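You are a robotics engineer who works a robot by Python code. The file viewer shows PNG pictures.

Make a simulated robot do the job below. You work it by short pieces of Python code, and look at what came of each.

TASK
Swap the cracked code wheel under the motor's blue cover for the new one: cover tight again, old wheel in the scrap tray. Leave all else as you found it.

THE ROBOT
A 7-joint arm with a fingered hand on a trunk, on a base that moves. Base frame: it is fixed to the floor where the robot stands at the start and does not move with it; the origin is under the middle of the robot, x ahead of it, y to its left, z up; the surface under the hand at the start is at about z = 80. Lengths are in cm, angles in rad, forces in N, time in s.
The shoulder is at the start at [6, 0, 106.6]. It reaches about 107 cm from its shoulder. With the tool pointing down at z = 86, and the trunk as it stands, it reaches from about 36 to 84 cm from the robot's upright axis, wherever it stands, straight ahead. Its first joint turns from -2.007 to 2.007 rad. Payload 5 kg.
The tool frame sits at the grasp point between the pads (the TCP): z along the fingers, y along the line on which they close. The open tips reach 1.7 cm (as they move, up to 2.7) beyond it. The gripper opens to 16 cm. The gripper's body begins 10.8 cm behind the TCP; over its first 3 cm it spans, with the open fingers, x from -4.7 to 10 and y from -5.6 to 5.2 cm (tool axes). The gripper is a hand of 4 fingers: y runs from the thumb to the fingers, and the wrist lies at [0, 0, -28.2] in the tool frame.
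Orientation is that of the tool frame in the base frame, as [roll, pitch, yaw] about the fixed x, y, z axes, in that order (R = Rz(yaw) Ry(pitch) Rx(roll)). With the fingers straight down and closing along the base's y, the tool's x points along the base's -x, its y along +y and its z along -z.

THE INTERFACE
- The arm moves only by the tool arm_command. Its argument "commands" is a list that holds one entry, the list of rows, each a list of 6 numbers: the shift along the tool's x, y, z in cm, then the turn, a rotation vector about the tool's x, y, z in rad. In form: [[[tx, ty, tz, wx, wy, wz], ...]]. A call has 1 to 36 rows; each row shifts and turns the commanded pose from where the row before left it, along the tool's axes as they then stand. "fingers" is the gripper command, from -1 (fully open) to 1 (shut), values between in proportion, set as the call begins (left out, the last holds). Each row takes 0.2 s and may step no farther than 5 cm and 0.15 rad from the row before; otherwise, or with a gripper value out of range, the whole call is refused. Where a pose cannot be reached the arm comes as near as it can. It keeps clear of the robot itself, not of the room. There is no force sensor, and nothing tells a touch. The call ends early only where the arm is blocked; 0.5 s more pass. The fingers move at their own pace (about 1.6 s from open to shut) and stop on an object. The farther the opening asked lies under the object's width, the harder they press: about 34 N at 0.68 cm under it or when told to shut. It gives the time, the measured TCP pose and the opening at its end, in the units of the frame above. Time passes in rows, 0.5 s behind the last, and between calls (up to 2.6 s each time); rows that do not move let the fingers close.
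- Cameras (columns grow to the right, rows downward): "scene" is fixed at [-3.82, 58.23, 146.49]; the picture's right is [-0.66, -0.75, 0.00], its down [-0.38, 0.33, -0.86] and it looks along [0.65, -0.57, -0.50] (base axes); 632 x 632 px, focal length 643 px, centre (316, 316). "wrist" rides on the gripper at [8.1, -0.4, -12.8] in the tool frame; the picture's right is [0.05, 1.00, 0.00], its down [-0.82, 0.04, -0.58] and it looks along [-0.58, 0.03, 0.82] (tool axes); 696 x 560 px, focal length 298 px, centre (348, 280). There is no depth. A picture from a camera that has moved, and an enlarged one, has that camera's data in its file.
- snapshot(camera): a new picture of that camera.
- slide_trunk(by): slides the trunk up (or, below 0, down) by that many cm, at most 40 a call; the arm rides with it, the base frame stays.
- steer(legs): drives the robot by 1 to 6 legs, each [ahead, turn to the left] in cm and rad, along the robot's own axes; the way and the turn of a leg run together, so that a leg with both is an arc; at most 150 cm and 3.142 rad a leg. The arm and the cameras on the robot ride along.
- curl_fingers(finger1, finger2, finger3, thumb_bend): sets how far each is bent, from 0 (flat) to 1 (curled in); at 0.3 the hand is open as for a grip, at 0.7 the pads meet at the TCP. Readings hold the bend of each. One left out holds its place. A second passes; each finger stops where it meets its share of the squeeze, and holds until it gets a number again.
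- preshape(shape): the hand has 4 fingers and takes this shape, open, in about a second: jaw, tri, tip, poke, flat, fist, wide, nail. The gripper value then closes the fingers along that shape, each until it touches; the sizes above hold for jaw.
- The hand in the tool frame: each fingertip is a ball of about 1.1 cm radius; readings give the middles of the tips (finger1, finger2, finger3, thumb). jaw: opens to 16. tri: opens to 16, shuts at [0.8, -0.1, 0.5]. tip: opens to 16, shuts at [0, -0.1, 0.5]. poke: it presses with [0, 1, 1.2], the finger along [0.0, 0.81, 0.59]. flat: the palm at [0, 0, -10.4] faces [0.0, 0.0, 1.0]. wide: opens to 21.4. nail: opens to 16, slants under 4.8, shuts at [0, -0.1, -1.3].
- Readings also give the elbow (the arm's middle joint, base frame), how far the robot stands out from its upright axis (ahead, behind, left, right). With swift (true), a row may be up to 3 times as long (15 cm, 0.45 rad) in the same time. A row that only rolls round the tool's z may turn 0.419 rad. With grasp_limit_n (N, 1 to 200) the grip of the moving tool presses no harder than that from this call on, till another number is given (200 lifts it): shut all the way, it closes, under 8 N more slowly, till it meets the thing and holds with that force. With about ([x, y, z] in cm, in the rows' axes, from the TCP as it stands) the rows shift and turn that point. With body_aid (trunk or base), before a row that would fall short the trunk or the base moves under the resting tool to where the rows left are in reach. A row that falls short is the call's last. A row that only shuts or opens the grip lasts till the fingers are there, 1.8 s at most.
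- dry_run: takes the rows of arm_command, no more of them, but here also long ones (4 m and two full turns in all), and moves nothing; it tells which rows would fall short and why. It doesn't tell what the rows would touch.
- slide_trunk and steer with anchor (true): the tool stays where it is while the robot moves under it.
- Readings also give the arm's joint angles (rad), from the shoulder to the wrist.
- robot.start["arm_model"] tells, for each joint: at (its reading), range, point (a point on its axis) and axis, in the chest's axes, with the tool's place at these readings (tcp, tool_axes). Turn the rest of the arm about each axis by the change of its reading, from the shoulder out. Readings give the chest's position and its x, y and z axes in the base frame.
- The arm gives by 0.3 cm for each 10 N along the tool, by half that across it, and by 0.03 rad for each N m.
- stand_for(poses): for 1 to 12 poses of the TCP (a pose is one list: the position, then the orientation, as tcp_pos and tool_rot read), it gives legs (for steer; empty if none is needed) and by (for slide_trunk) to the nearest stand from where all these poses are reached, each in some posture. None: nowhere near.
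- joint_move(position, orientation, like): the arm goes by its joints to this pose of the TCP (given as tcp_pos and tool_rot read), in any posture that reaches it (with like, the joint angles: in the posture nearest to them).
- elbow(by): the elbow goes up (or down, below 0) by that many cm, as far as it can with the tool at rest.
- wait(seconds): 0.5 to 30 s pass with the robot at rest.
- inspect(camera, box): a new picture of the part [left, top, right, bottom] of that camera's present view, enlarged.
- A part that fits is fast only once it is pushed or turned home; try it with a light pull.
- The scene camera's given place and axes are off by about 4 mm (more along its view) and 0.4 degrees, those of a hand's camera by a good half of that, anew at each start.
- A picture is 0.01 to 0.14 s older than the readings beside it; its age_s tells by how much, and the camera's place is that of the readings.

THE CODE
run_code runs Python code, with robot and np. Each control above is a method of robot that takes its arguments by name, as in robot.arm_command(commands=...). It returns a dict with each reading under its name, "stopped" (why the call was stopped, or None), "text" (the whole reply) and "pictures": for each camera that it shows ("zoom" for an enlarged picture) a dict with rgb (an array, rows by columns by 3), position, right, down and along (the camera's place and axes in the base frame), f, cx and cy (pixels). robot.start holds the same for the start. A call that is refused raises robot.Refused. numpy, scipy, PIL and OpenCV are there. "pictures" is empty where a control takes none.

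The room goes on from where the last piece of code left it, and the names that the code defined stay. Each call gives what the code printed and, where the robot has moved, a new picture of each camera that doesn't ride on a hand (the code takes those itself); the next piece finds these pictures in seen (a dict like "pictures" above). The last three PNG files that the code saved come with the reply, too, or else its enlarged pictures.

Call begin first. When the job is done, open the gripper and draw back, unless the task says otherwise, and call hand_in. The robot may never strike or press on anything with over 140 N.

Request:
begin()

```text
The code runs in /workdir/runs/start0.
t: 0.0
tcp_pos: [59.88, 19.11, 107.85]
tool_rot: [-3.139, -0.001, 3.141]
gripper_width: 16.01
shape: jaw
bend: [0.3, 0.3, 0.3, 0.3]
fingertips: [[2.96, 8.91, 0.7], [0.04, 9.03, 0.73], [-3.05, 9.0, 0.7], [0.01, -9.2, 0.38]]
joint angles: [-0.213, 0.384, 0.175, 1.421, -0.545, 1.604, -1.658]
elbow: [23.71, 4.33, 140.95]
trunk travel left (down, up): [-67.5, 31.5]
robot x, y, heading: [0.01, 0.31, -0.0]
stands out: [65.0, 30.2, 34.5, 34.5]
chest position: [-0.05, 0.01, 106.55]
chest axes: [[1.0, 0.0, -0.0001], [0.0, 1.0, -0.0001], [0.0001, 0.0001, 1.0]]
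at 0 s; pictures: scene
```

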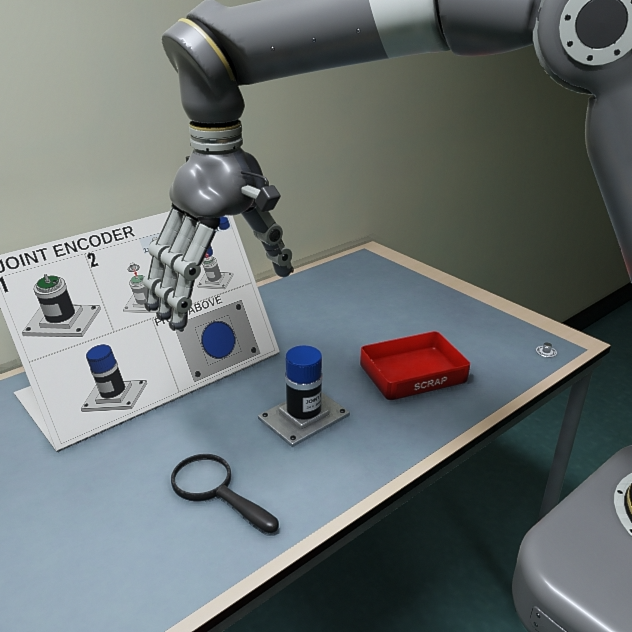

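```python
from PIL import Image
import json
print(robot.start.keys())
print(robot.start['arm_model'])
def save(p,name,scale=1):
    im=Image.fromarray(np.asarray(p['rgb']).astype(np.uint8))
    if scale!=1: im=im.resize((int(im.width*scale),int(im.height*scale)),Image.LANCZOS)
    im.save(name)
r=robot.inspect(camera='scene',box=[0,190,290,480]); save(r['pictures']['zoom'],'a.png')
r=robot.inspect(camera='scene',box=[245,335,365,455]); save(r['pictures']['zoom'],'b.png')
r=robot.snapshot(camera='wrist'); save(r['pictures']['wrist'],'c.png')
print({k:v for k,v in r['pictures']['wrist'].items() if k!='rgb'})
print(r['text'])
```

```text
dict_keys(['stopped', 'text', 't', 'tcp_pos', 'tool_rot', 'gripper_width', 'shape', 'bend', 'fingertips', 'joint angles', 'elbow', 'trunk travel left (down, up)', 'robot x, y, heading', 'stands out', 'chest position', 'chest axes', 'pictures', 'arm_model'])
{'at': [-0.21258, 0.3838, 0.17401, 1.41983, -0.54384, 1.60396, -1.65876], 'range': [[-1.95477, 1.95477], [-0.31416, 2.70526], [-2.56563, 2.56563], [0.03491, 2.56563], [-2.86234, 2.86234], [-2.86234, 2.86234], [-3.00197, 3.00197]], 'point': [[5.99, -0.01, -9.99], [5.99, -0.01, 0.01], [10.24, 0.9, 10.77], [23.54, 4.47, 34.42], [35.8, 9.22, 35.44], [59.9, 19.1, 29.42], [59.9, 19.1, 22.42]], 'axis': [[0.0001, 0.0001, -1.0], [-0.211, 0.9775, 0.0001], [0.3659, 0.0789, 0.9273], [-0.3648, 0.9288, 0.0649], [0.9015, 0.3697, -0.225], [0.0762, 0.8626, -0.5], [0.0002, 0.0001, -1.0]], 'slides': [False, False, False, False, False, False, False], 'tcp': [59.9, 19.1, 1.25], 'tool_axes': [[-1.0, 0.0001, -0.0002], [0.0001, 1.0, 0.0001], [0.0002, 0.0001, -1.0]]}
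{'position': array([ 51.84,  18.67, 120.66]), 'right': array([-5.090e-02,  9.987e-01, -7.000e-04]), 'down': array([0.8145, 0.0419, 0.5786]), 'along': array([ 0.5779,  0.0289, -0.8156]), 'f': 298.5, 'cx': 348.0, 'cy': 280.0, 'age_s': 0.033}
taken
at 0 s; pictures: a.png, b.png, c.png
```

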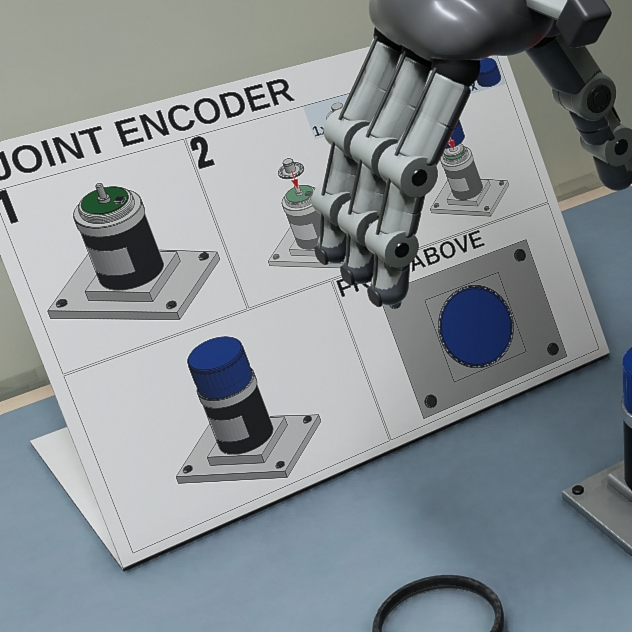

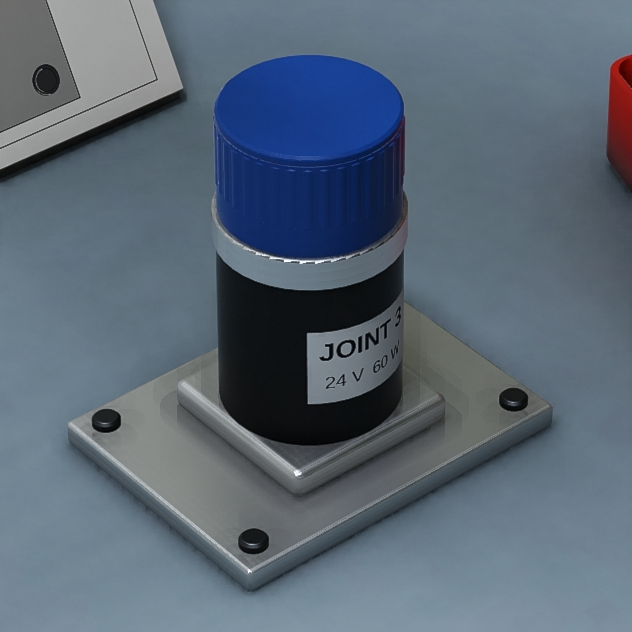

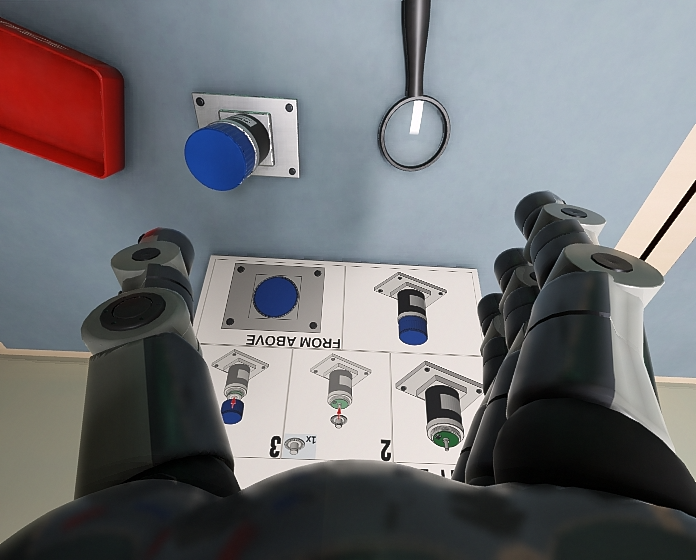

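```python
r=robot.inspect(camera='wrist',box=[190,250,490,490]); im=Image.fromarray(r['pictures']['zoom']['rgb']).rotate(180); im.save('a.png')
r=robot.inspect(camera='scene',box=[516,320,576,380]); save(r['pictures']['zoom'],'b.png')
print({k:v for k,v in r['pictures']['zoom'].items() if k!='rgb'})
r=robot.inspect(camera='scene',box=[10,250,170,410]); save(r['pictures']['zoom'],'c.png')
print({k:v for k,v in robot.start['pictures']['scene'].items() if k!='rgb'})
```

```text
{'position': array([ -3.82,  58.23, 146.49]), 'right': array([-0.6559, -0.7549,  0.    ]), 'down': array([-0.38  ,  0.3302, -0.864 ]), 'along': array([ 0.6522, -0.5667, -0.5035]), 'f': 6771.4, 'cx': -2106.7, 'cy': -42.1, 'age_s': 0.039}
{'position': array([ -3.82,  58.23, 146.49]), 'right': array([-0.6559, -0.7549,  0.    ]), 'down': array([-0.38  ,  0.3302, -0.864 ]), 'along': array([ 0.6522, -0.5667, -0.5035]), 'f': 642.9, 'cx': 316.0, 'cy': 316.0, 'age_s': 0.039}
at 0 s; pictures: a.png, b.png, c.png
```

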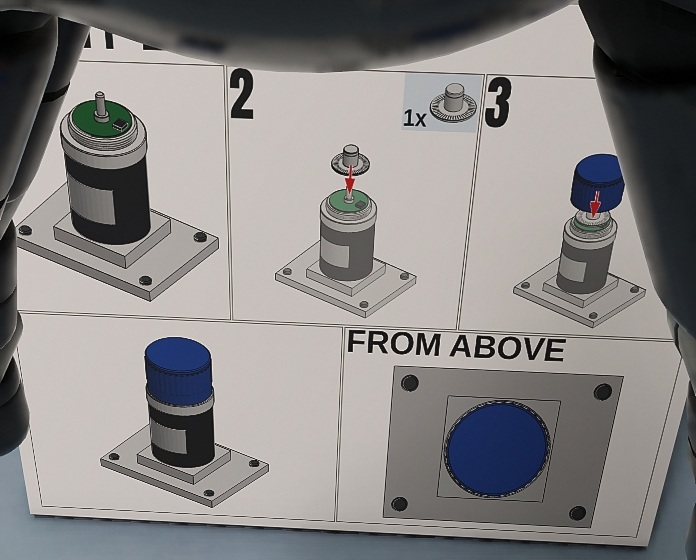

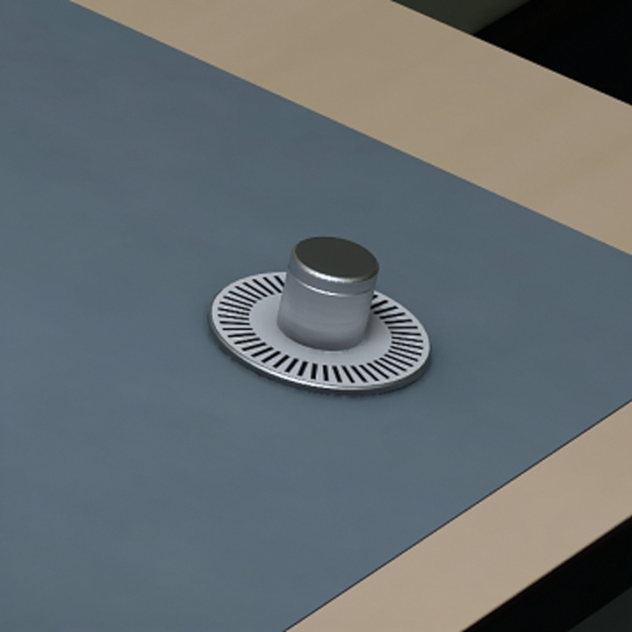

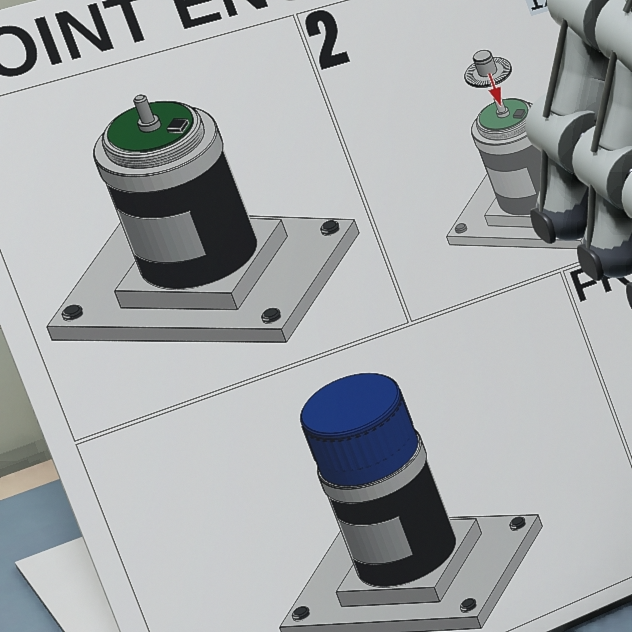

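```python
from scipy.spatial.transform import Rotation as Rot
import cv2
S0=robot.start['pictures']['scene']
W0=robot.snapshot(camera='wrist')['pictures']['wrist']
def ray(p,u,v):
    d=np.array(p['along'])+np.array(p['right'])*(u-p['cx'])/p['f']+np.array(p['down'])*(v-p['cy'])/p['f']
    return np.array(p['position'],float),d/np.linalg.norm(d)
def onz(p,u,v,z):
    o,d=ray(p,u,v); return o+d*(z-o[2])/d[2]
def tri(obs):
    A=np.zeros((3,3));b=np.zeros(3);rs=[]
    for p,u,v in obs:
        o,d=ray(p,u,v);M=np.eye(3)-np.outer(d,d);A+=M;b+=M@o;rs.append((o,M))
    x=np.linalg.solve(A,b)
    return x,[round(float(np.linalg.norm(M@(x-o))),3) for o,M in rs]
def proj(p,X):
    d=np.array(X,float)-np.array(p['position']);z=d@np.array(p['along'])
    return np.array([p['cx']+p['f']*(d@np.array(p['right']))/z,p['cy']+p['f']*(d@np.array(p['down']))/z])
np.set_printoptions(precision=3,suppress=True)
k=120/632
print('cap',tri([(S0,245+309*k,335+108*k),(W0,217,158)]))
print('screw L',tri([(S0,245+106*k,335+417*k),(W0,291,168)]))
print('screw F',tri([(S0,245+253*k,335+538*k),(W0,289,107)]))
print('screw R',tri([(S0,245+514*k,335+396*k),(W0,200,102)]))
k=60/632
print('wheel',onz(S0,516+320*k,320+330*k,80.2))
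for u,v in [(360,347),(437,331),(471,364),(388,384)]: print('tray',onz(S0,u,v,83))
for u,v in [(610,346),(372,241),(166,632)]: print('table',onz(S0,u,v,80))
for u,v in [(58,450),(279,353)]: print('board',onz(S0,u,v,80))
for u,v in [(200,477),(275,526)]: print('magn',onz(S0,u,v,80.5))
```

```text
cap (array([58.894,  6.738, 92.167]), [0.411, 0.411])
screw L (array([62.383, 11.746, 81.523]), [0.243, 0.243])
screw F (array([55.61 , 11.73 , 81.135]), [0.381, 0.381])
screw R (array([55.694,  1.345, 80.724]), [0.434, 0.434])
wheel [ 43.858 -40.315  80.2  ]
tray [ 64.774 -11.931  83.   ]
tray [ 59.213 -26.771  83.   ]
tray [ 48.234 -22.702  83.   ]
tray [53.658 -7.547 83.   ]
table [ 37.081 -51.382  80.   ]
table [101.75  -52.553  80.   ]
table [40.483 41.878 80.   ]
board [77.516 39.27  80.   ]
board [76.474 -2.374 80.   ]
magn [58.092 26.347 80.5  ]
magn [44.044 23.737 80.5  ]
at 0 s; pictures: none, as the robot has not moved
```

```python
last={}
def upd(r):
    global last
    last=r
    if r.get('stopped'): print('STOPPED:',r['stopped'])
    return r
def pose():
    return np.array(last['tcp_pos'],float),Rot.from_euler('xyz',last['tool_rot']).as_matrix()
def show(r=None):
    r=r or last
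    print('t',r['t'],'pos',np.round(r['tcp_pos'],2),'rot',np.round(r['tool_rot'],3),'w',r['gripper_width'],'j',np.round(r['joint angles'],2))
    print('   tips',np.round(r['fingertips'],2).tolist(),'bend',r['bend'])
def grip(v,n=1,**kw):
    return upd(robot.arm_command(commands=[[[0]*6]*n],fingers=v,**kw))
upd(robot.start)
for sh in ['tip','tri','jaw','nail']:
    upd(robot.preshape(shape=sh)); print(sh); show()
    for v in [0,0.4,0.7,0.85]:
        grip(v); print(v,last['gripper_width'],np.round(last['fingertips'],2).tolist(),last['bend'])
    save(robot.snapshot(camera='wrist')['pictures']['wrist'],f'{sh}.png')
print(last['text'])
```

```text
tip
t 0.9 pos [ 59.89  19.11 107.85] rot [-3.139 -0.001  3.141] w 16.01 j [-0.21  0.38  0.18  1.42 -0.54  1.6  -1.66]
   tips [[2.93, 11.77, -0.86], [0.04, 9.03, 0.73], [-2.98, 11.82, -0.95], [0.01, -9.25, 0.44]] bend [0.06, 0.3, 0.06, 0.25]
0 8.01 [[2.99, 12.43, -1.44], [0.0, 5.02, 0.64], [-3.02, 12.49, -1.47], [-0.01, -5.38, 0.39]] [0.01, 0.5, 0.01, 0.49]
0.4 4.36 [[2.99, 12.43, -1.44], [0.01, 3.22, 0.57], [-3.02, 12.49, -1.47], [-0.03, -3.39, 0.38]] [0.01, 0.59, 0.01, 0.59]
0.7 2.37 [[3.01, 12.15, -1.21], [-0.05, 2.24, 0.64], [-3.02, 12.14, -1.22], [0.02, -2.39, 0.42]] [0.03, 0.65, 0.03, 0.64]
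0.85 1.09 [[3.01, 12.15, -1.21], [0.01, 1.32, 0.46], [-3.02, 12.14, -1.22], [-0.06, -1.58, 0.32]] [0.03, 0.69, 0.03, 0.67]
tri
t 7.6 pos [ 59.89  19.11 107.84] rot [-3.139 -0.001  3.141] w 15.99 j [-0.21  0.38  0.18  1.42 -0.55  1.6  -1.66]
   tips [[2.91, 9.15, 0.58], [0.01, 8.9, 0.63], [-3.07, 12.52, -1.51], [0.01, -8.99, 0.61]] bend [0.29, 0.31, 0.01, 0.3]
0 7.88 [[3.03, 4.99, 0.62], [0.0, 4.94, 0.59], [-2.94, 12.4, -1.6], [-0.07, -5.22, 0.44]] [0.51, 0.5, 0.02, 0.5]
0.4 4.61 [[3.03, 3.41, 0.58], [0.04, 3.45, 0.7], [-3.01, 12.32, -1.25], [-0.02, -3.65, 0.39]] [0.58, 0.58, 0.02, 0.59]
0.7 2.22 [[3.06, 2.11, 0.55], [-0.02, 2.18, 0.52], [-2.99, 12.35, -1.44], [-0.04, -2.2, 0.29]] [0.65, 0.65, 0.02, 0.65]
0.85 1.23 [[2.95, 1.61, 0.63], [0.04, 1.58, 0.6], [-3.09, 12.28, -1.25], [0.01, -1.77, 0.4]] [0.67, 0.67, 0.03, 0.67]
jaw
t 14.5 pos [ 59.88  19.11 107.85] rot [-3.139 -0.001  3.141] w 15.93 j [-0.21  0.38  0.18  1.42 -0.55  1.6  -1.66]
   tips [[2.99, 8.66, 0.69], [0.05, 8.7, 0.67], [-3.01, 8.89, 0.71], [0.06, -9.01, 0.62]] bend [0.32, 0.32, 0.3, 0.31]
0 7.52 [[3.04, 4.94, 0.58], [0.02, 4.83, 0.63], [-3.06, 4.94, 0.53], [0.05, -5.02, 0.42]] [0.51, 0.51, 0.51, 0.51]
0.4 4.76 [[3.04, 3.47, 0.71], [-0.03, 3.47, 0.68], [-3.04, 3.5, 0.66], [0.03, -3.54, 0.37]] [0.58, 0.58, 0.58, 0.58]
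0.7 2.23 [[3.0, 2.08, 0.53], [0.1, 2.07, 0.59], [-3.0, 2.15, 0.58], [0.07, -2.2, 0.3]] [0.65, 0.65, 0.65, 0.65]
0.85 1.14 [[3.01, 1.43, 0.55], [0.03, 1.42, 0.53], [-2.98, 1.45, 0.57], [-0.05, -1.26, 0.08]] [0.69, 0.69, 0.68, 0.68]
nail
t 20.9 pos [ 59.89  19.11 107.85] rot [-3.139 -0.001  3.141] w 15.99 j [-0.21  0.38  0.18  1.42 -0.54  1.6  -1.66]
   tips [[2.96, 11.46, -0.76], [0.08, 8.94, 0.66], [-3.06, 11.41, -0.6], [0.02, -9.02, 0.58]] bend [0.1, 0.3, 0.11, 0.31]
0 7.93 [[2.97, 12.42, -1.42], [0.07, 5.03, 0.57], [-3.03, 12.28, -1.37], [0.03, -5.36, 0.35]] [0.02, 0.5, 0.02, 0.5]
0.4 4.82 [[2.87, 12.39, -1.36], [-0.02, 3.3, -1.17], [-3.01, 12.21, -1.35], [-0.03, -3.57, -1.34]] [0.03, 0.63, 0.03, 0.46]
0.7 2.31 [[3.05, 12.25, -1.28], [-0.02, 2.2, -1.17], [-3.03, 12.35, -1.33], [-0.01, -2.55, -1.33]] [0.02, 0.7, 0.02, 0.54]
0.85 0.94 [[2.95, 12.18, -1.18], [0.02, 1.43, -1.33], [-3.03, 12.35, -1.33], [-0.01, -1.65, -1.41]] [0.03, 0.73, 0.03, 0.59]
t: 27.1
tcp_pos: [59.89, 19.11, 107.84]
tool_rot: [-3.139, -0.001, 3.141]
gripper_width: 0.94
shape: nail
bend: [0.03, 0.73, 0.03, 0.59]
fingertips: [[2.95, 12.18, -1.18], [0.02, 1.43, -1.33], [-3.03, 12.35, -1.33], [-0.01, -1.65, -1.41]]
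joint angles: [-0.213, 0.384, 0.175, 1.419, -0.545, 1.604, -1.658]
elbow: [23.71, 4.33, 140.95]
joints allow a turn about the tool's z of: [6.283, -1.396]
trunk travel left (down, up): [-67.5, 31.5]
robot x, y, heading: [0.01, 0.31, -0.0]
stands out: [65.0, 30.2, 34.5, 34.5]
chest position: [-0.05, 0.01, 106.55]
chest axes: [[1.0, 0.0, -0.0001], [0.0, 1.0, -0.0001], [0.0001, 0.0001, 1.0]]
at 27 s; pictures: scene, tri.png, jaw.png, nail.png
```

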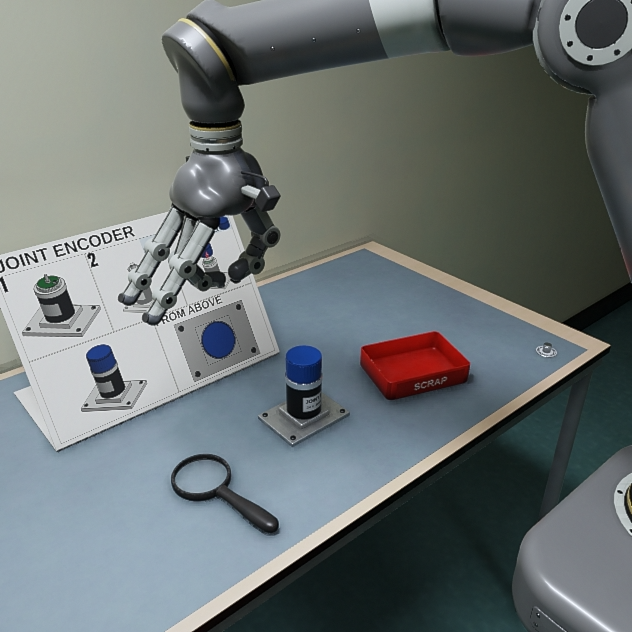

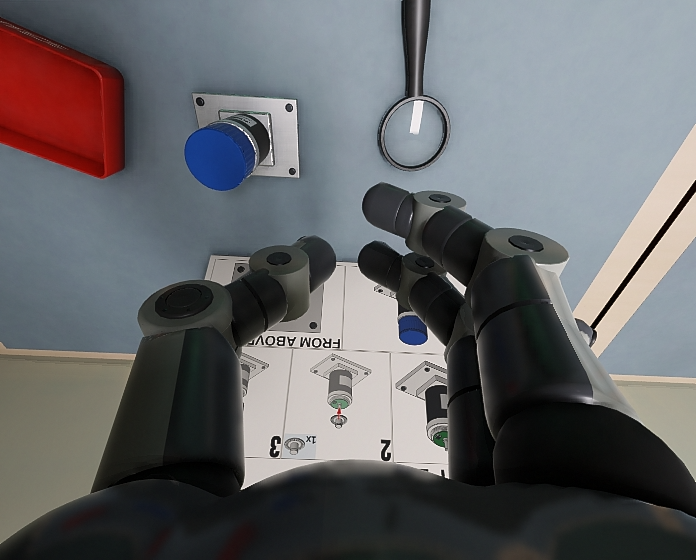

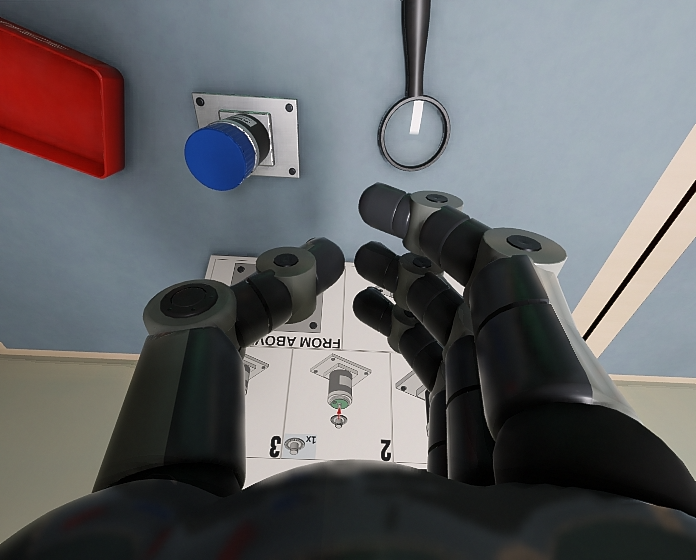

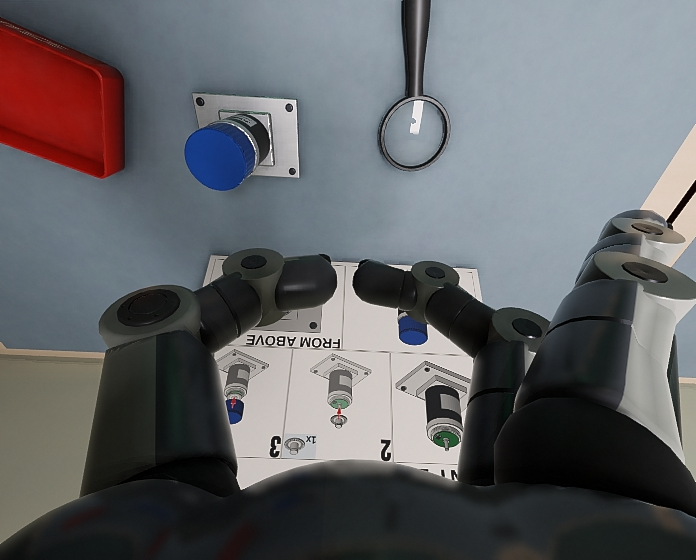

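```python
D=np.diag([-1.,1,-1])
def Rd(psi): return Rot.from_euler('z',psi).as_matrix()@D
def rows_to(p0,R0,p1,R1,step=2.0,astep=0.14,n=None):
    rv=Rot.from_matrix(R0.T@R1).as_rotvec(); d=np.array(p1,float)-p0
    if n is None: n=max(1,int(np.ceil(max(np.linalg.norm(d)/step,np.linalg.norm(rv)/astep))))
    rows=[];R=R0.copy();dR=Rot.from_rotvec(rv/n).as_matrix()
    for i in range(n):
        rows.append(list(R.T@(d/n))+list(rv/n)); R=R@dR
    return [[float(x) for x in r] for r in rows]
def run(rows,**kw):
    for i in range(0,len(rows),36):
        r=upd(robot.arm_command(commands=[rows[i:i+36]],**kw))
        if r['stopped']: break
    return r
def goto(p,R=None,step=2.0,astep=0.14,n=None,**kw):
    p0,R0=pose()
    if R is None: R=R0
    return run(rows_to(p0,R0,p,R,step,astep,n),**kw)
def wr():
    p=robot.snapshot(camera='wrist')['pictures']['wrist']; p['tcp']=pose(); return p
def zoom(cam,X,half):
    p=robot.snapshot(camera=cam)['pictures'][cam]
    u,v=proj(p,X); H,W=p['rgb'].shape[:2]
    hx=half*W/H
    u=min(max(u,hx),W-hx); v=min(max(v,half),H-half)
    z=robot.inspect(camera=cam,box=[int(round(u-hx)),int(round(v-half)),int(round(u+hx)),int(round(v+half))])['pictures']['zoom']
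    z['tcp']=pose(); return z
upd(robot.preshape(shape='jaw'))
M=np.array([59,6.6,92.])
goto([59,6.6,101],Rd(0)); show()
V={}
V[0]=wr(); save(V[0],'a.png')
Z={}
Z[0]=zoom('wrist',[59,6.6,88],80); save(Z[0],'b.png')
print({k:v for k,v in Z[0].items() if k!='rgb'})
```

```text
t 30.1 pos [ 59.03   6.54 100.8 ] rot [-3.141 -0.001  3.141] w 16.0 j [-0.02  0.33  0.12  1.68 -0.42  1.34 -1.79]
   tips [[2.95, 9.12, 0.62], [-0.02, 9.15, 0.61], [-3.01, 9.17, 0.52], [0.03, -9.25, 0.49]] bend [0.3, 0.3, 0.3, 0.29]
{'position': array([ 50.88,   5.99, 113.78]), 'right': array([-0.051,  0.999,  0.003]), 'down': array([0.816, 0.04 , 0.577]), 'along': array([ 0.576,  0.032, -0.817]), 'f': 1044.1, 'cx': 342.8, 'cy': 612.3, 'age_s': 0.026, 'tcp': (array([ 59.03,   6.54, 100.8 ]), array([[-1.   ,  0.001, -0.001],
       [ 0.001,  1.   , -0.001],
       [ 0.001, -0.001, -1.   ]]))}
at 30 s; pictures: scene, a.png, b.png
```

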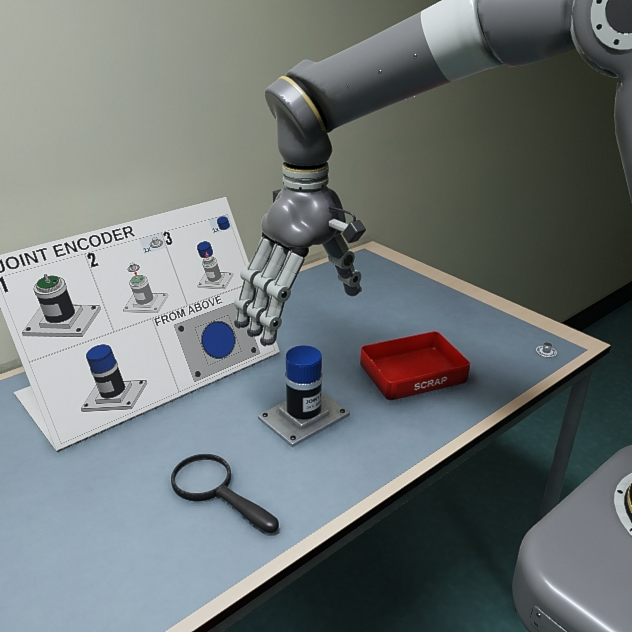

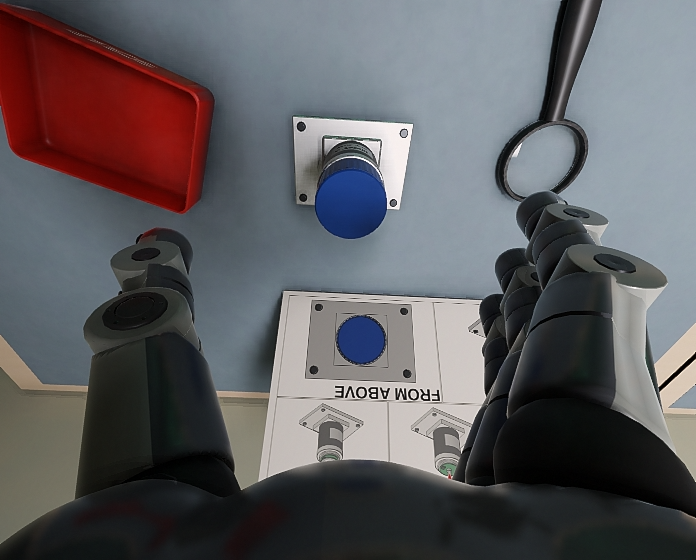

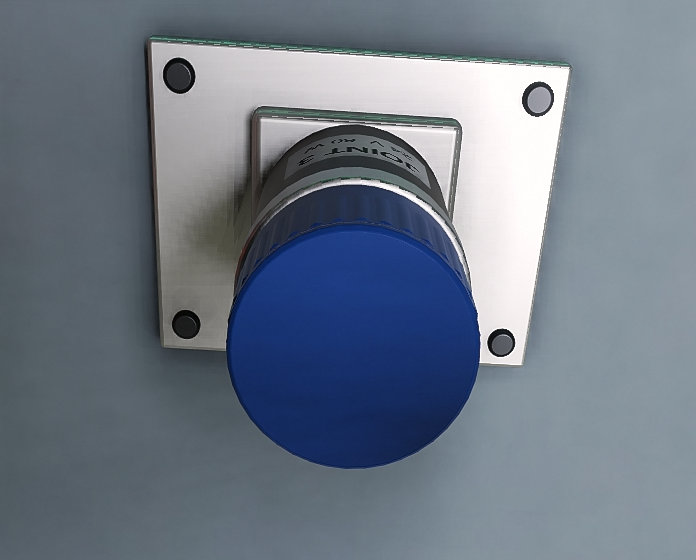

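```python
def wait(s=0.5): return upd(robot.wait(seconds=s))
wait(); show(); print(last['chest position'],last['robot x, y, heading'])
wait(); show(); print(last['chest position'],last['robot x, y, heading'])
print(wr()['position'])
print(robot.dry_run(commands=[[[0,0,0,0,0,1.5],[0,0,0,0,0,1.5],[0,0,0,0,0,1.4]]])['text'])
```

```text
t 30.6 pos [ 59.01   6.77 100.9 ] rot [-3.139 -0.001  3.141] w 16.0 j [-0.02  0.33  0.12  1.68 -0.42  1.34 -1.79]
   tips [[2.95, 9.12, 0.62], [-0.02, 9.15, 0.61], [-3.01, 9.17, 0.52], [0.03, -9.25, 0.49]] bend [0.3, 0.3, 0.3, 0.29]
[-0.05, 0.01, 106.55] [0.01, 0.31, -0.0]
t 31.1 pos [ 59.02   6.77 100.9 ] rot [-3.139 -0.001  3.141] w 16.0 j [-0.02  0.33  0.12  1.68 -0.42  1.34 -1.79]
   tips [[2.95, 9.12, 0.62], [-0.02, 9.15, 0.61], [-3.01, 9.17, 0.52], [0.03, -9.25, 0.49]] bend [0.3, 0.3, 0.3, 0.29]
[-0.05, 0.01, 106.55] [0.01, 0.31, -0.0]
[ 51.02   6.11 113.71]
every row is in reach
fingertips at the last pose, as now bent (base frame): [[51.3, 1.0, 100.3], [50.4, 3.9, 100.3], [49.5, 6.7, 100.3], [67.9, 9.5, 100.6]]
at 31 s; pictures: scene
```

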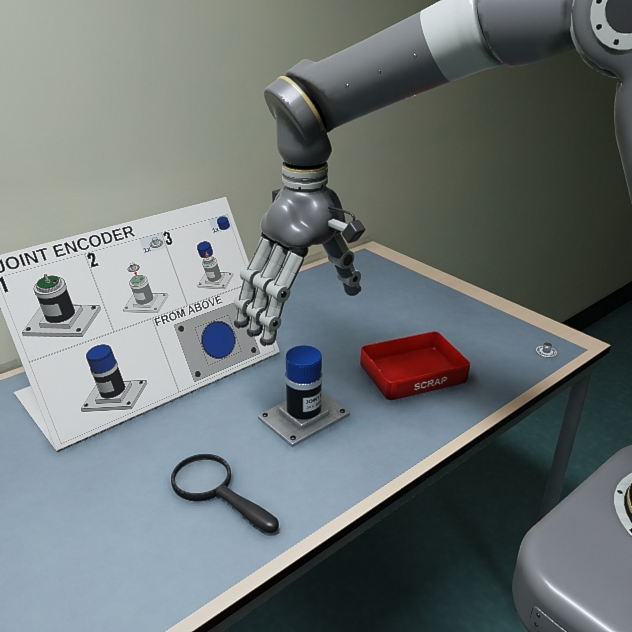

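```python
cmd_p=np.array([59,6.6,101.]); cmd_R=Rd(0); LOG=[]
def psi_of(R): return np.arctan2(-R[0,1],R[1,1])
def mv(p=None,R=None,step=2.0,astep=0.14,n=None,log=True,**kw):
    global cmd_p,cmd_R
    p=cmd_p if p is None else np.array(p,float); R=cmd_R if R is None else R
    r=run(rows_to(cmd_p,cmd_R,p,R,step,astep,n),**kw)
    cmd_p,cmd_R=p.copy(),R.copy()
    pp,RR=pose(); e=pp-cmd_p; er=Rot.from_matrix(RR@cmd_R.T).as_rotvec()
    LOG.append((cmd_p.copy(),cmd_R.copy(),pp,RR))
    if log: print('cmd',cmd_p,'psi %.2f'%psi_of(cmd_R),'err',np.round(e,2),np.round(er,3),'w',last['gripper_width'],'j7 %.2f'%last['joint angles'][6])
    return r
views=[]
def view(X,half=80):
    z=zoom('wrist',X,half); z['cmd']=(cmd_p.copy(),cmd_R.copy()); return z
views.append(view([59,6.6,88]))
for psi in [-0.9,-1.8,-2.7,-3.6,-4.4]:
    mv(R=Rd(psi)); wait(0.5); print('   ',pose()[0]-cmd_p)
    views.append(view([59,6.6,88]))
    print('   cam',cmd_R.T@(views[-1]['position']-cmd_p))
im=np.vstack([np.hstack([v['rgb'] for v in views[:3]]),np.hstack([v['rgb'] for v in views[3:]])])
Image.fromarray(im).save('a.png'); show()
```

```text
cmd [ 59.    6.6 101. ] psi -0.90 err [ 0.05  0.15 -0.07] [ 0.    -0.003 -0.001] w 16.0 j7 -0.92
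    [ 0.05  0.17 -0.07]
   cam [  8.079  -0.432 -12.81 ]
cmd [ 59.    6.6 101. ] psi -1.80 err [ 0.07 -0.02 -0.01] [ 0.004  0.002 -0.008] w 16.0 j7 -0.06
    [ 0.08  0.01 -0.02]
   cam [  8.152  -0.269 -12.84 ]
cmd [ 59.    6.6 101. ] psi -2.70 err [0.1  0.03 0.  ] [ 0.001  0.003 -0.005] w 16.0 j7 0.79
    [0.1  0.   0.01]
   cam [  8.215  -0.298 -12.87 ]
cmd [ 59.    6.6 101. ] psi 2.68 err [0.07 0.   0.02] [ 0.005 -0.002 -0.006] w 16.0 j7 1.65
    [0.06 0.01 0.01]
   cam [  8.146  -0.418 -12.84 ]
cmd [ 59.    6.6 101. ] psi 1.88 err [ 0.06  0.03 -0.01] [ 0.004 -0.    -0.003] w 16.0 j7 2.39
    [ 0.06  0.11 -0.16]
   cam [  8.119  -0.509 -12.77 ]
t 42.4 pos [ 59.06   6.71 100.84] rot [ 3.141  0.001 -1.258] w 16.0 j [-0.58  0.37 -0.57  1.68 -0.17  1.37  2.39]
   tips [[2.95, 9.12, 0.62], [-0.02, 9.15, 0.61], [-3.01, 9.17, 0.52], [0.03, -9.25, 0.49]] bend [0.3, 0.3, 0.3, 0.29]
at 42 s; pictures: scene
```

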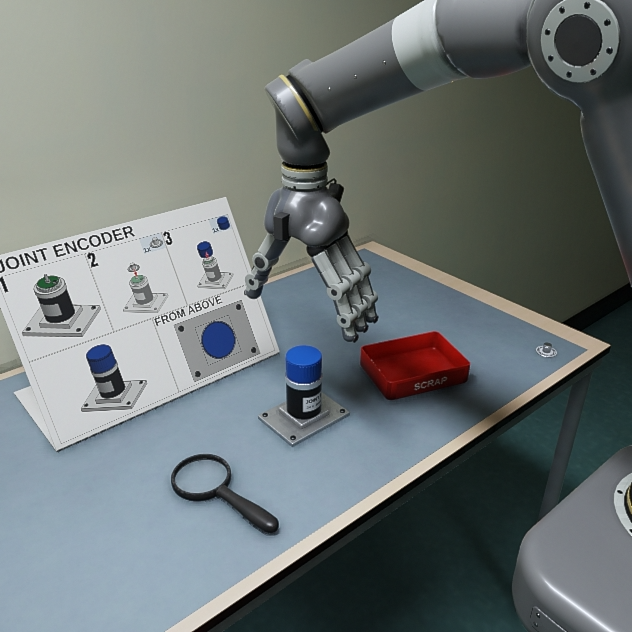

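View /workdir/runs/start0/a.png

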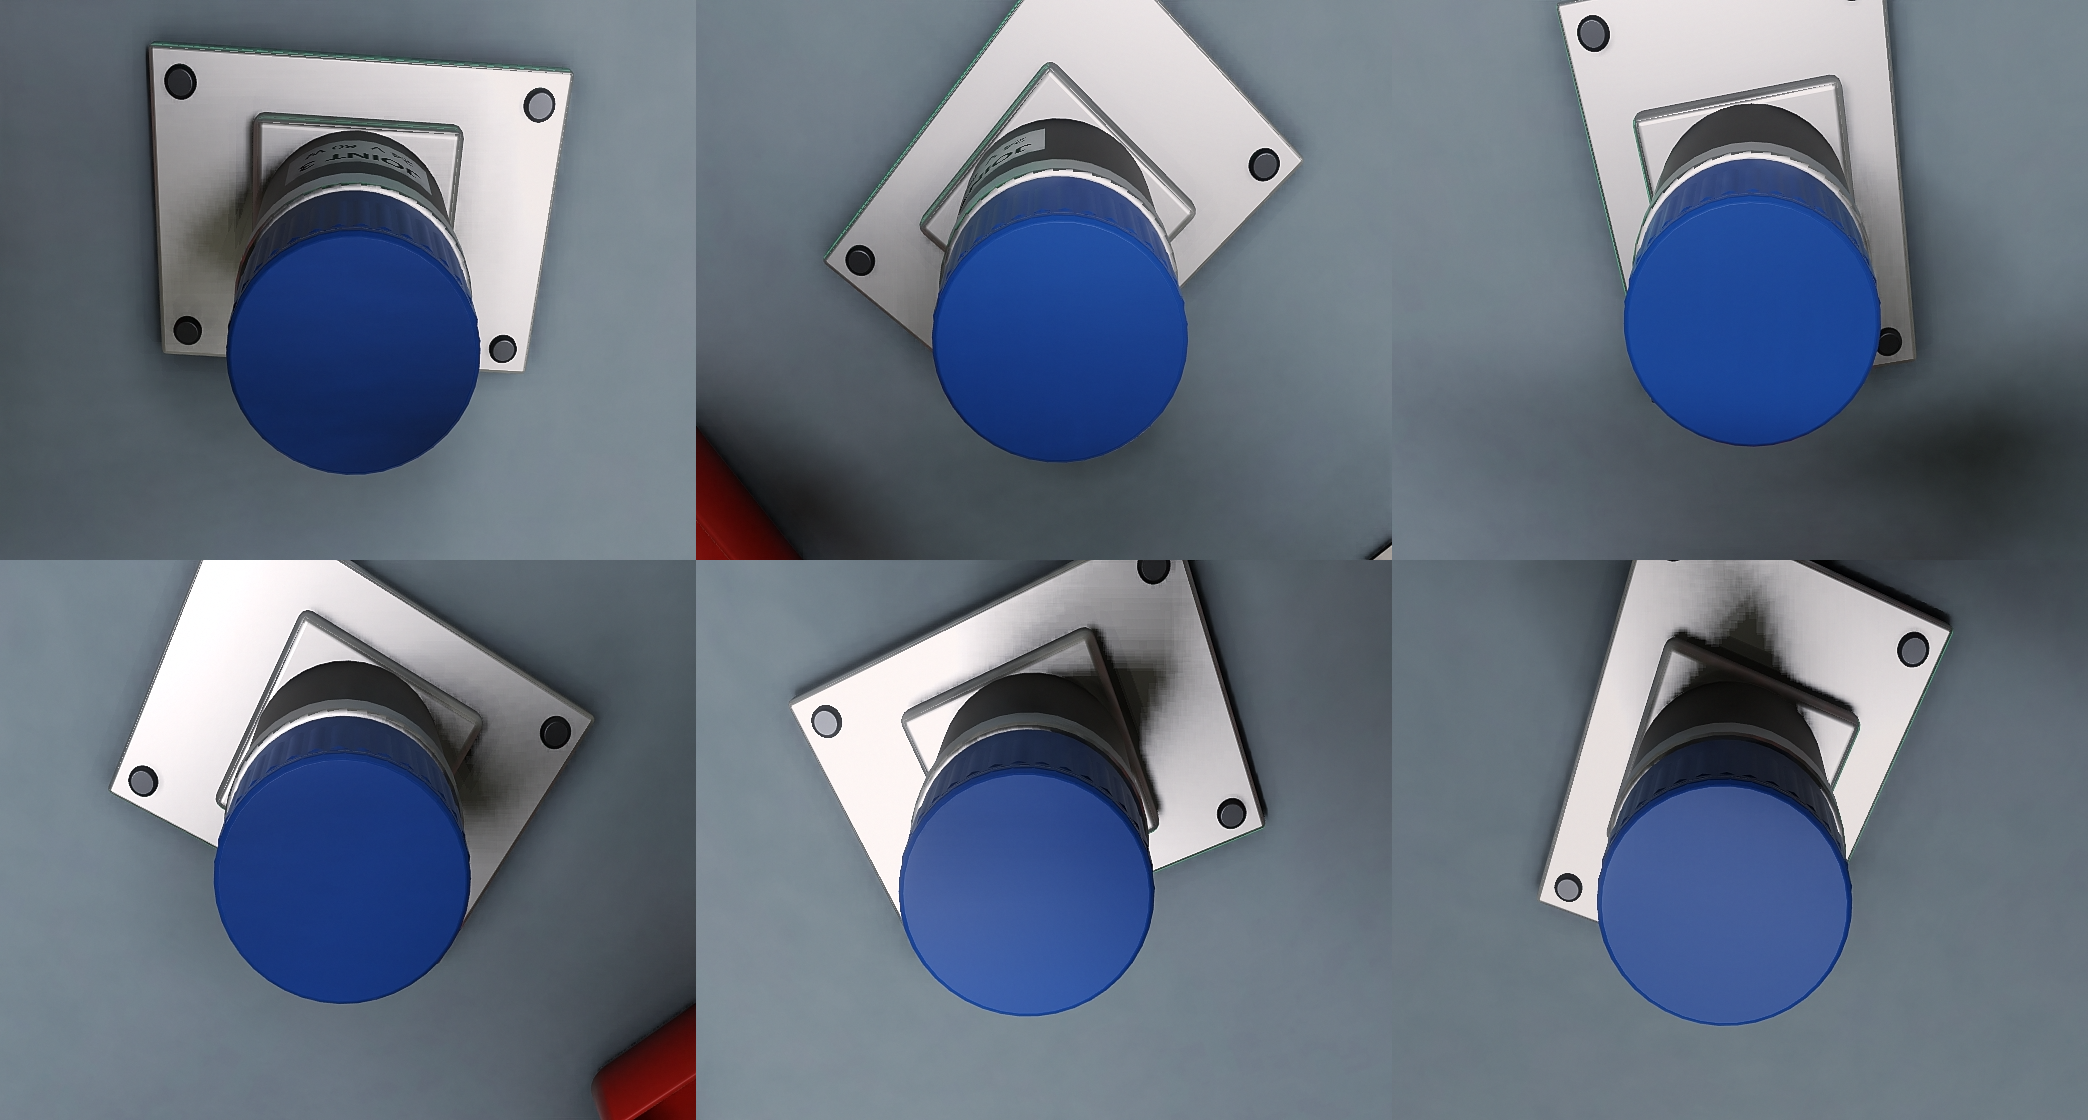

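```python
from scipy.optimize import least_squares
def camR(p): return np.array([p['right'],p['down'],p['along']]).T
Rc0=Rot.from_matrix(np.array([v['cmd'][1].T@camR(v) for v in views])).mean().as_matrix()
Rc0w=Rd(0).T@camR(W0)
print(Rc0,Rc0w)
for v in views: print(Rot.from_matrix(camR(v)@Rc0.T@v['cmd'][1].T).as_rotvec(), v['position']-v['cmd'][0]-v['cmd'][1]@np.array([8.1,-0.4,-12.8]))
obs=[{'A':(180.5,82),'B':(540.5,105),'C':(503.5,350),'D':(186.5,331)},{'A':(164,260),'C':(569,164)},{'B':(201,34)},{'B':(142,221),'D':(555,173)},{'C':(131,161),'A':(535,254)},{'A':(521,90),'C':(176,328)}]
def bluemask(im):
    im=im.astype(float); return ((im[...,2]-im[...,1])>22)&((im[...,2]-im[...,0])>40)
sil=[]
for v in views:
    m=bluemask(v['rgb']).astype(np.uint8)
    m=cv2.morphologyEx(m,cv2.MORPH_CLOSE,np.ones((3,3),np.uint8))
    cs,_=cv2.findContours(m,cv2.RETR_EXTERNAL,cv2.CHAIN_APPROX_NONE); c=max(cs,key=cv2.contourArea)[:,0,:].astype(float)
    ymax=c[:,1].max(); c=c[c[:,1]>ymax-120]; sil.append(c[::8]+0.5)
def mkcam(v,p,R,tc,Rc):
    RR=R@Rc; return dict(position=p+R@tc,right=RR[:,0],down=RR[:,1],along=RR[:,2],f=v['f'],cx=v['cx'],cy=v['cy'])
names='ABCD'
def res(x):
    tc=np.array([8.1,-0.4,-12.8])+x[0:3]; Rc=Rc0@Rot.from_rotvec(x[3:6]).as_matrix()
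    cx,cy,cz,cr=x[6:10]; P={n:np.array([x[10+2*i],x[11+2*i],x[18]]) for i,n in enumerate(names)}
    out=[x[0:3]/0.2,x[3:6]/0.004]
    for i,v in enumerate(views):
        e=x[19+6*i:25+6*i]; out+= [e[:3]/0.06,e[3:]/0.003]
        cam=mkcam(v,v['cmd'][0]+e[:3],Rot.from_rotvec(e[3:]).as_matrix()@v['cmd'][1],tc,Rc)
        for n,uv in obs[i].items(): out.append((proj(cam,P[n])-np.array(uv)-0.5)/1.0)
        pts=np.array([onz(cam,u,w,cz) for u,w in sil[i]])
        out.append((np.hypot(pts[:,0]-cx,pts[:,1]-cy)-cr)/0.04)
    return np.concatenate(out)
x0=np.r_[np.zeros(6),59,6.6,92,2.7,55.6,1.3,55.6,11.7,62.4,11.7,62.4,1.3,81,np.zeros(36)]
s=least_squares(res,x0); x=s.x
print(x[:6],x[6:10],x[10:19],s.cost); print(x[19:].reshape(6,6))
sd=np.sqrt(np.diag(np.linalg.inv(s.jac.T@s.jac))); print(sd[:19])
```

```text
[[ 0.051 -0.814 -0.578]
 [ 0.999  0.043  0.028]
 [ 0.002 -0.579  0.816]] [[ 0.051 -0.815 -0.578]
 [ 0.999  0.042  0.029]
 [ 0.001 -0.579  0.816]]
[ 0.002  0.    -0.   ] [ 0.12 -0.09 -0.09]
[ 0.003 -0.003  0.004] [-0.012 -0.036  0.01 ]
[ 0.003 -0.    -0.001] [0.139 0.021 0.04 ]
[0.004 0.002 0.001] [ 0.148 -0.043  0.07 ]
[ 0.004  0.    -0.004] [ 0.049 -0.004  0.04 ]
[0.001 0.002 0.001] [ 0.11   0.015 -0.03 ]
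[-0.077  0.125  0.     0.    -0.004 -0.003] [59.213  6.799 92.654  2.66 ] [55.693  1.853 55.757 11.739 62.742 11.692 62.678  1.774 82.021] 13.040247392803293
[[-0.027  0.004 -0.014 -0.003  0.002 -0.   ]
 [ 0.007  0.003 -0.026 -0.    -0.002  0.001]
 [-0.006 -0.016  0.004  0.002  0.    -0.001]
 [ 0.014 -0.012  0.025 -0.001  0.     0.001]
 [-0.003 -0.008  0.022  0.003 -0.     0.   ]
 [ 0.015  0.029 -0.012 -0.     0.    -0.   ]]
[0.199 0.047 0.2   0.004 0.003 0.003 0.029 0.029 0.621 0.073 0.106 0.145
 0.105 0.156 0.117 0.153 0.116 0.149 0.967]
at 42 s; pictures: none, as the robot has not moved
```

```python
def full():
    z=wr(); z['cmd']=(cmd_p.copy(),cmd_R.copy()); return z
mv(R=Rd(-2.2)); mv(R=Rd(0)); 
mv([46,6.8,98]); wait(); v6=view([59.2,6.8,86.5],90); save(v6,'a.png')
mv([52,-8,100]); wait(); v7=view([59.2,6.8,86.5],90); save(v7,'b.png')
show()
```

```text
cmd [ 59.    6.6 101. ] psi -2.20 err [ 0.04  0.07 -0.2 ] [ 0.001 -0.004  0.001] w 16.0 j7 0.32
cmd [ 59.    6.6 101. ] psi -0.00 err [-0.14  0.06  0.  ] [0.005 0.002 0.002] w 16.0 j7 -1.79
cmd [46.   6.8 98. ] psi -0.00 err [ 0.05  0.05 -0.19] [ 0.006 -0.001 -0.001] w 16.0 j7 -1.70
cmd [ 52.  -8. 100.] psi -0.00 err [ 0.15  0.05 -0.13] [ 0.007  0.001 -0.003] w 16.0 j7 -2.08
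t 54.5 pos [52.14 -7.98 99.88] rot [ 3.136 -0.002  3.139] w 16.0 j [ 0.2   0.18  0.04  1.91 -0.35  1.24 -2.08]
   tips [[2.95, 9.12, 0.62], [-0.02, 9.15, 0.61], [-3.01, 9.17, 0.52], [0.03, -9.25, 0.49]] bend [0.3, 0.3, 0.3, 0.29]
at 54 s; pictures: scene, a.png, b.png
```

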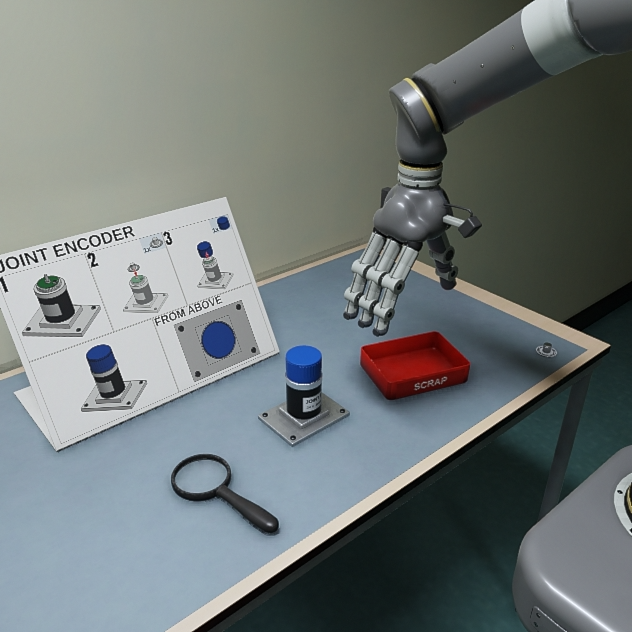

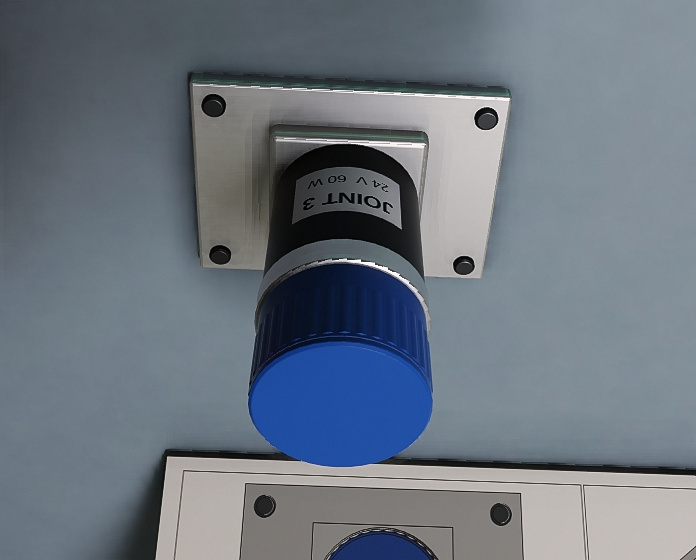

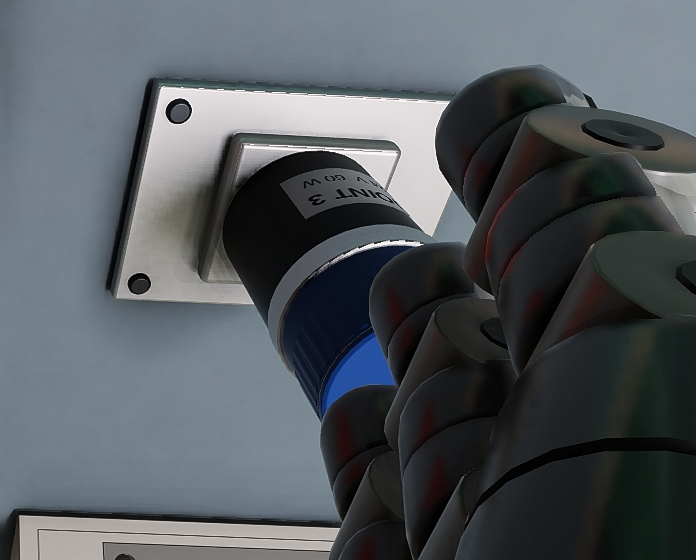

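```python
WN=np.array([43.9,-40.3,80.5])
mv([50,-22,100]); wait(); f8=full(); save(f8,'a.png')
mv([44,-40,100]); wait(); w1=view(WN,35)
mv([44,-40,88]); wait(); w2=view(WN,45); save(w2,'c.png'); save(w1,'b.png')
show()
```

```text
cmd [ 50. -22. 100.] psi -0.00 err [-0.04  0.25 -0.16] [ 0.007  0.001 -0.002] w 16.0 j7 -2.40
cmd [ 44. -40. 100.] psi -0.00 err [-0.04  0.17 -0.22] [ 0.009  0.002 -0.003] w 16.0 j7 -2.83
cmd [ 44. -40.  88.] psi -0.00 err [-0.02  0.14 -0.23] [ 0.006  0.003 -0.002] w 16.0 j7 -2.74
t 62.0 pos [ 44.03 -39.9   87.75] rot [ 3.136 -0.003  3.139] w 16.0 j [ 0.68  0.52 -0.18  1.75 -0.16  1.03 -2.74]
   tips [[2.95, 9.12, 0.62], [-0.02, 9.15, 0.61], [-3.01, 9.17, 0.52], [0.03, -9.25, 0.49]] bend [0.3, 0.3, 0.3, 0.29]
at 62 s; pictures: scene, a.png, c.png, b.png
```

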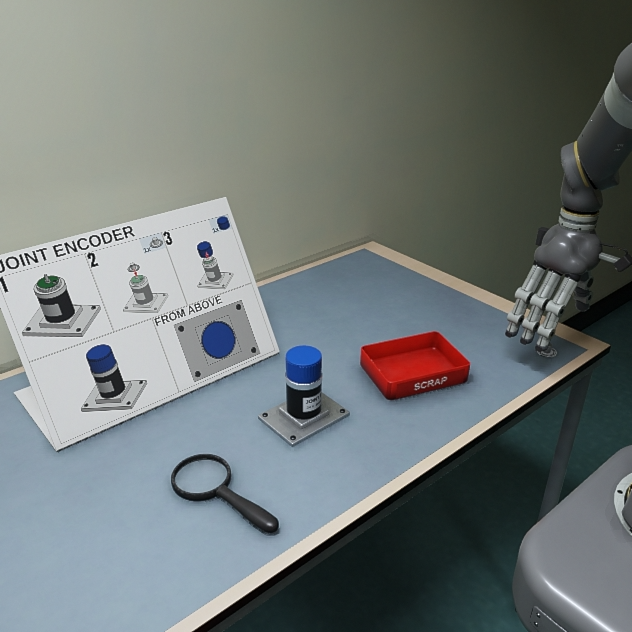

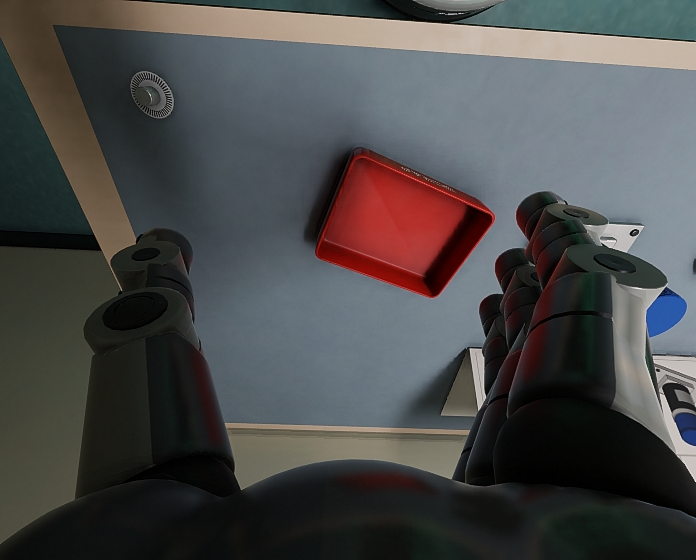

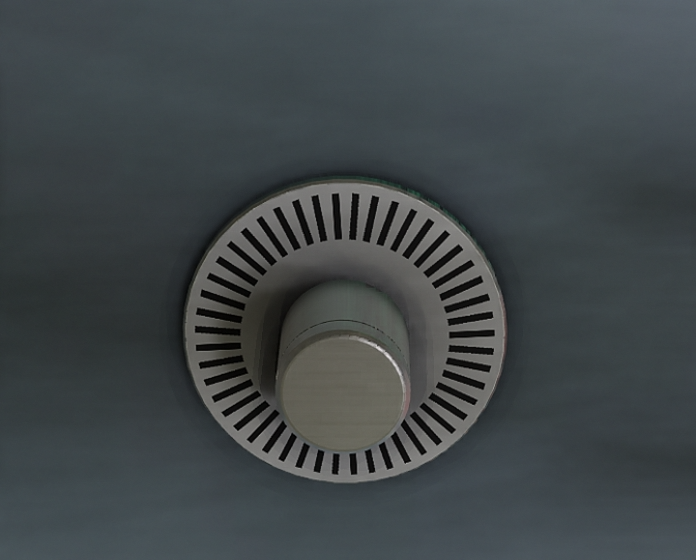

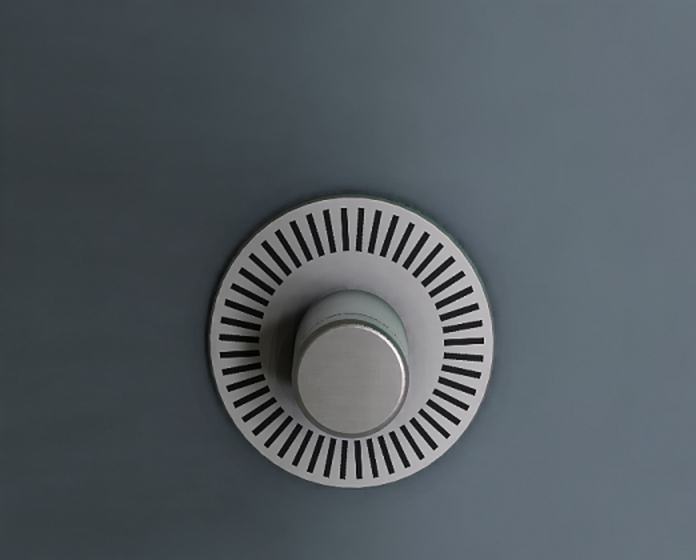

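```python
WN=np.array([43.4,-40.0,80.5])
mv(R=Rd(-1.57)); wait(); w3=view(WN,45)
mv(R=Rd(-3.14)); wait(); w4=view(WN,45)
mv([56,-40,88]); wait(); w5=view(WN,40)
save(w3,'a.png'); save(w4,'b.png'); save(w5,'c.png'); show()
```

```text
cmd [ 44. -40.  88.] psi -1.57 err [ 0.11  0.08 -0.28] [-0.    -0.006 -0.003] w 16.0 j7 -1.38
cmd [ 44. -40.  88.] psi -3.14 err [ 0.07  0.13 -0.27] [ 0.003 -0.008 -0.003] w 16.0 j7 -0.10
cmd [ 56. -40.  88.] psi -3.14 err [ 0.    0.09 -0.26] [ 0.004  0.    -0.001] w 16.0 j7 0.04
t 70.8 pos [ 56.06 -39.94  87.84] rot [-3.14  -0.002  0.001] w 16.0 j [ 0.13  0.92 -0.91  1.41  0.35  1.4   0.04]
   tips [[2.95, 9.12, 0.62], [-0.02, 9.15, 0.61], [-3.01, 9.17, 0.52], [0.03, -9.25, 0.49]] bend [0.3, 0.3, 0.3, 0.29]
at 71 s; pictures: scene, a.png, b.png, c.png
```

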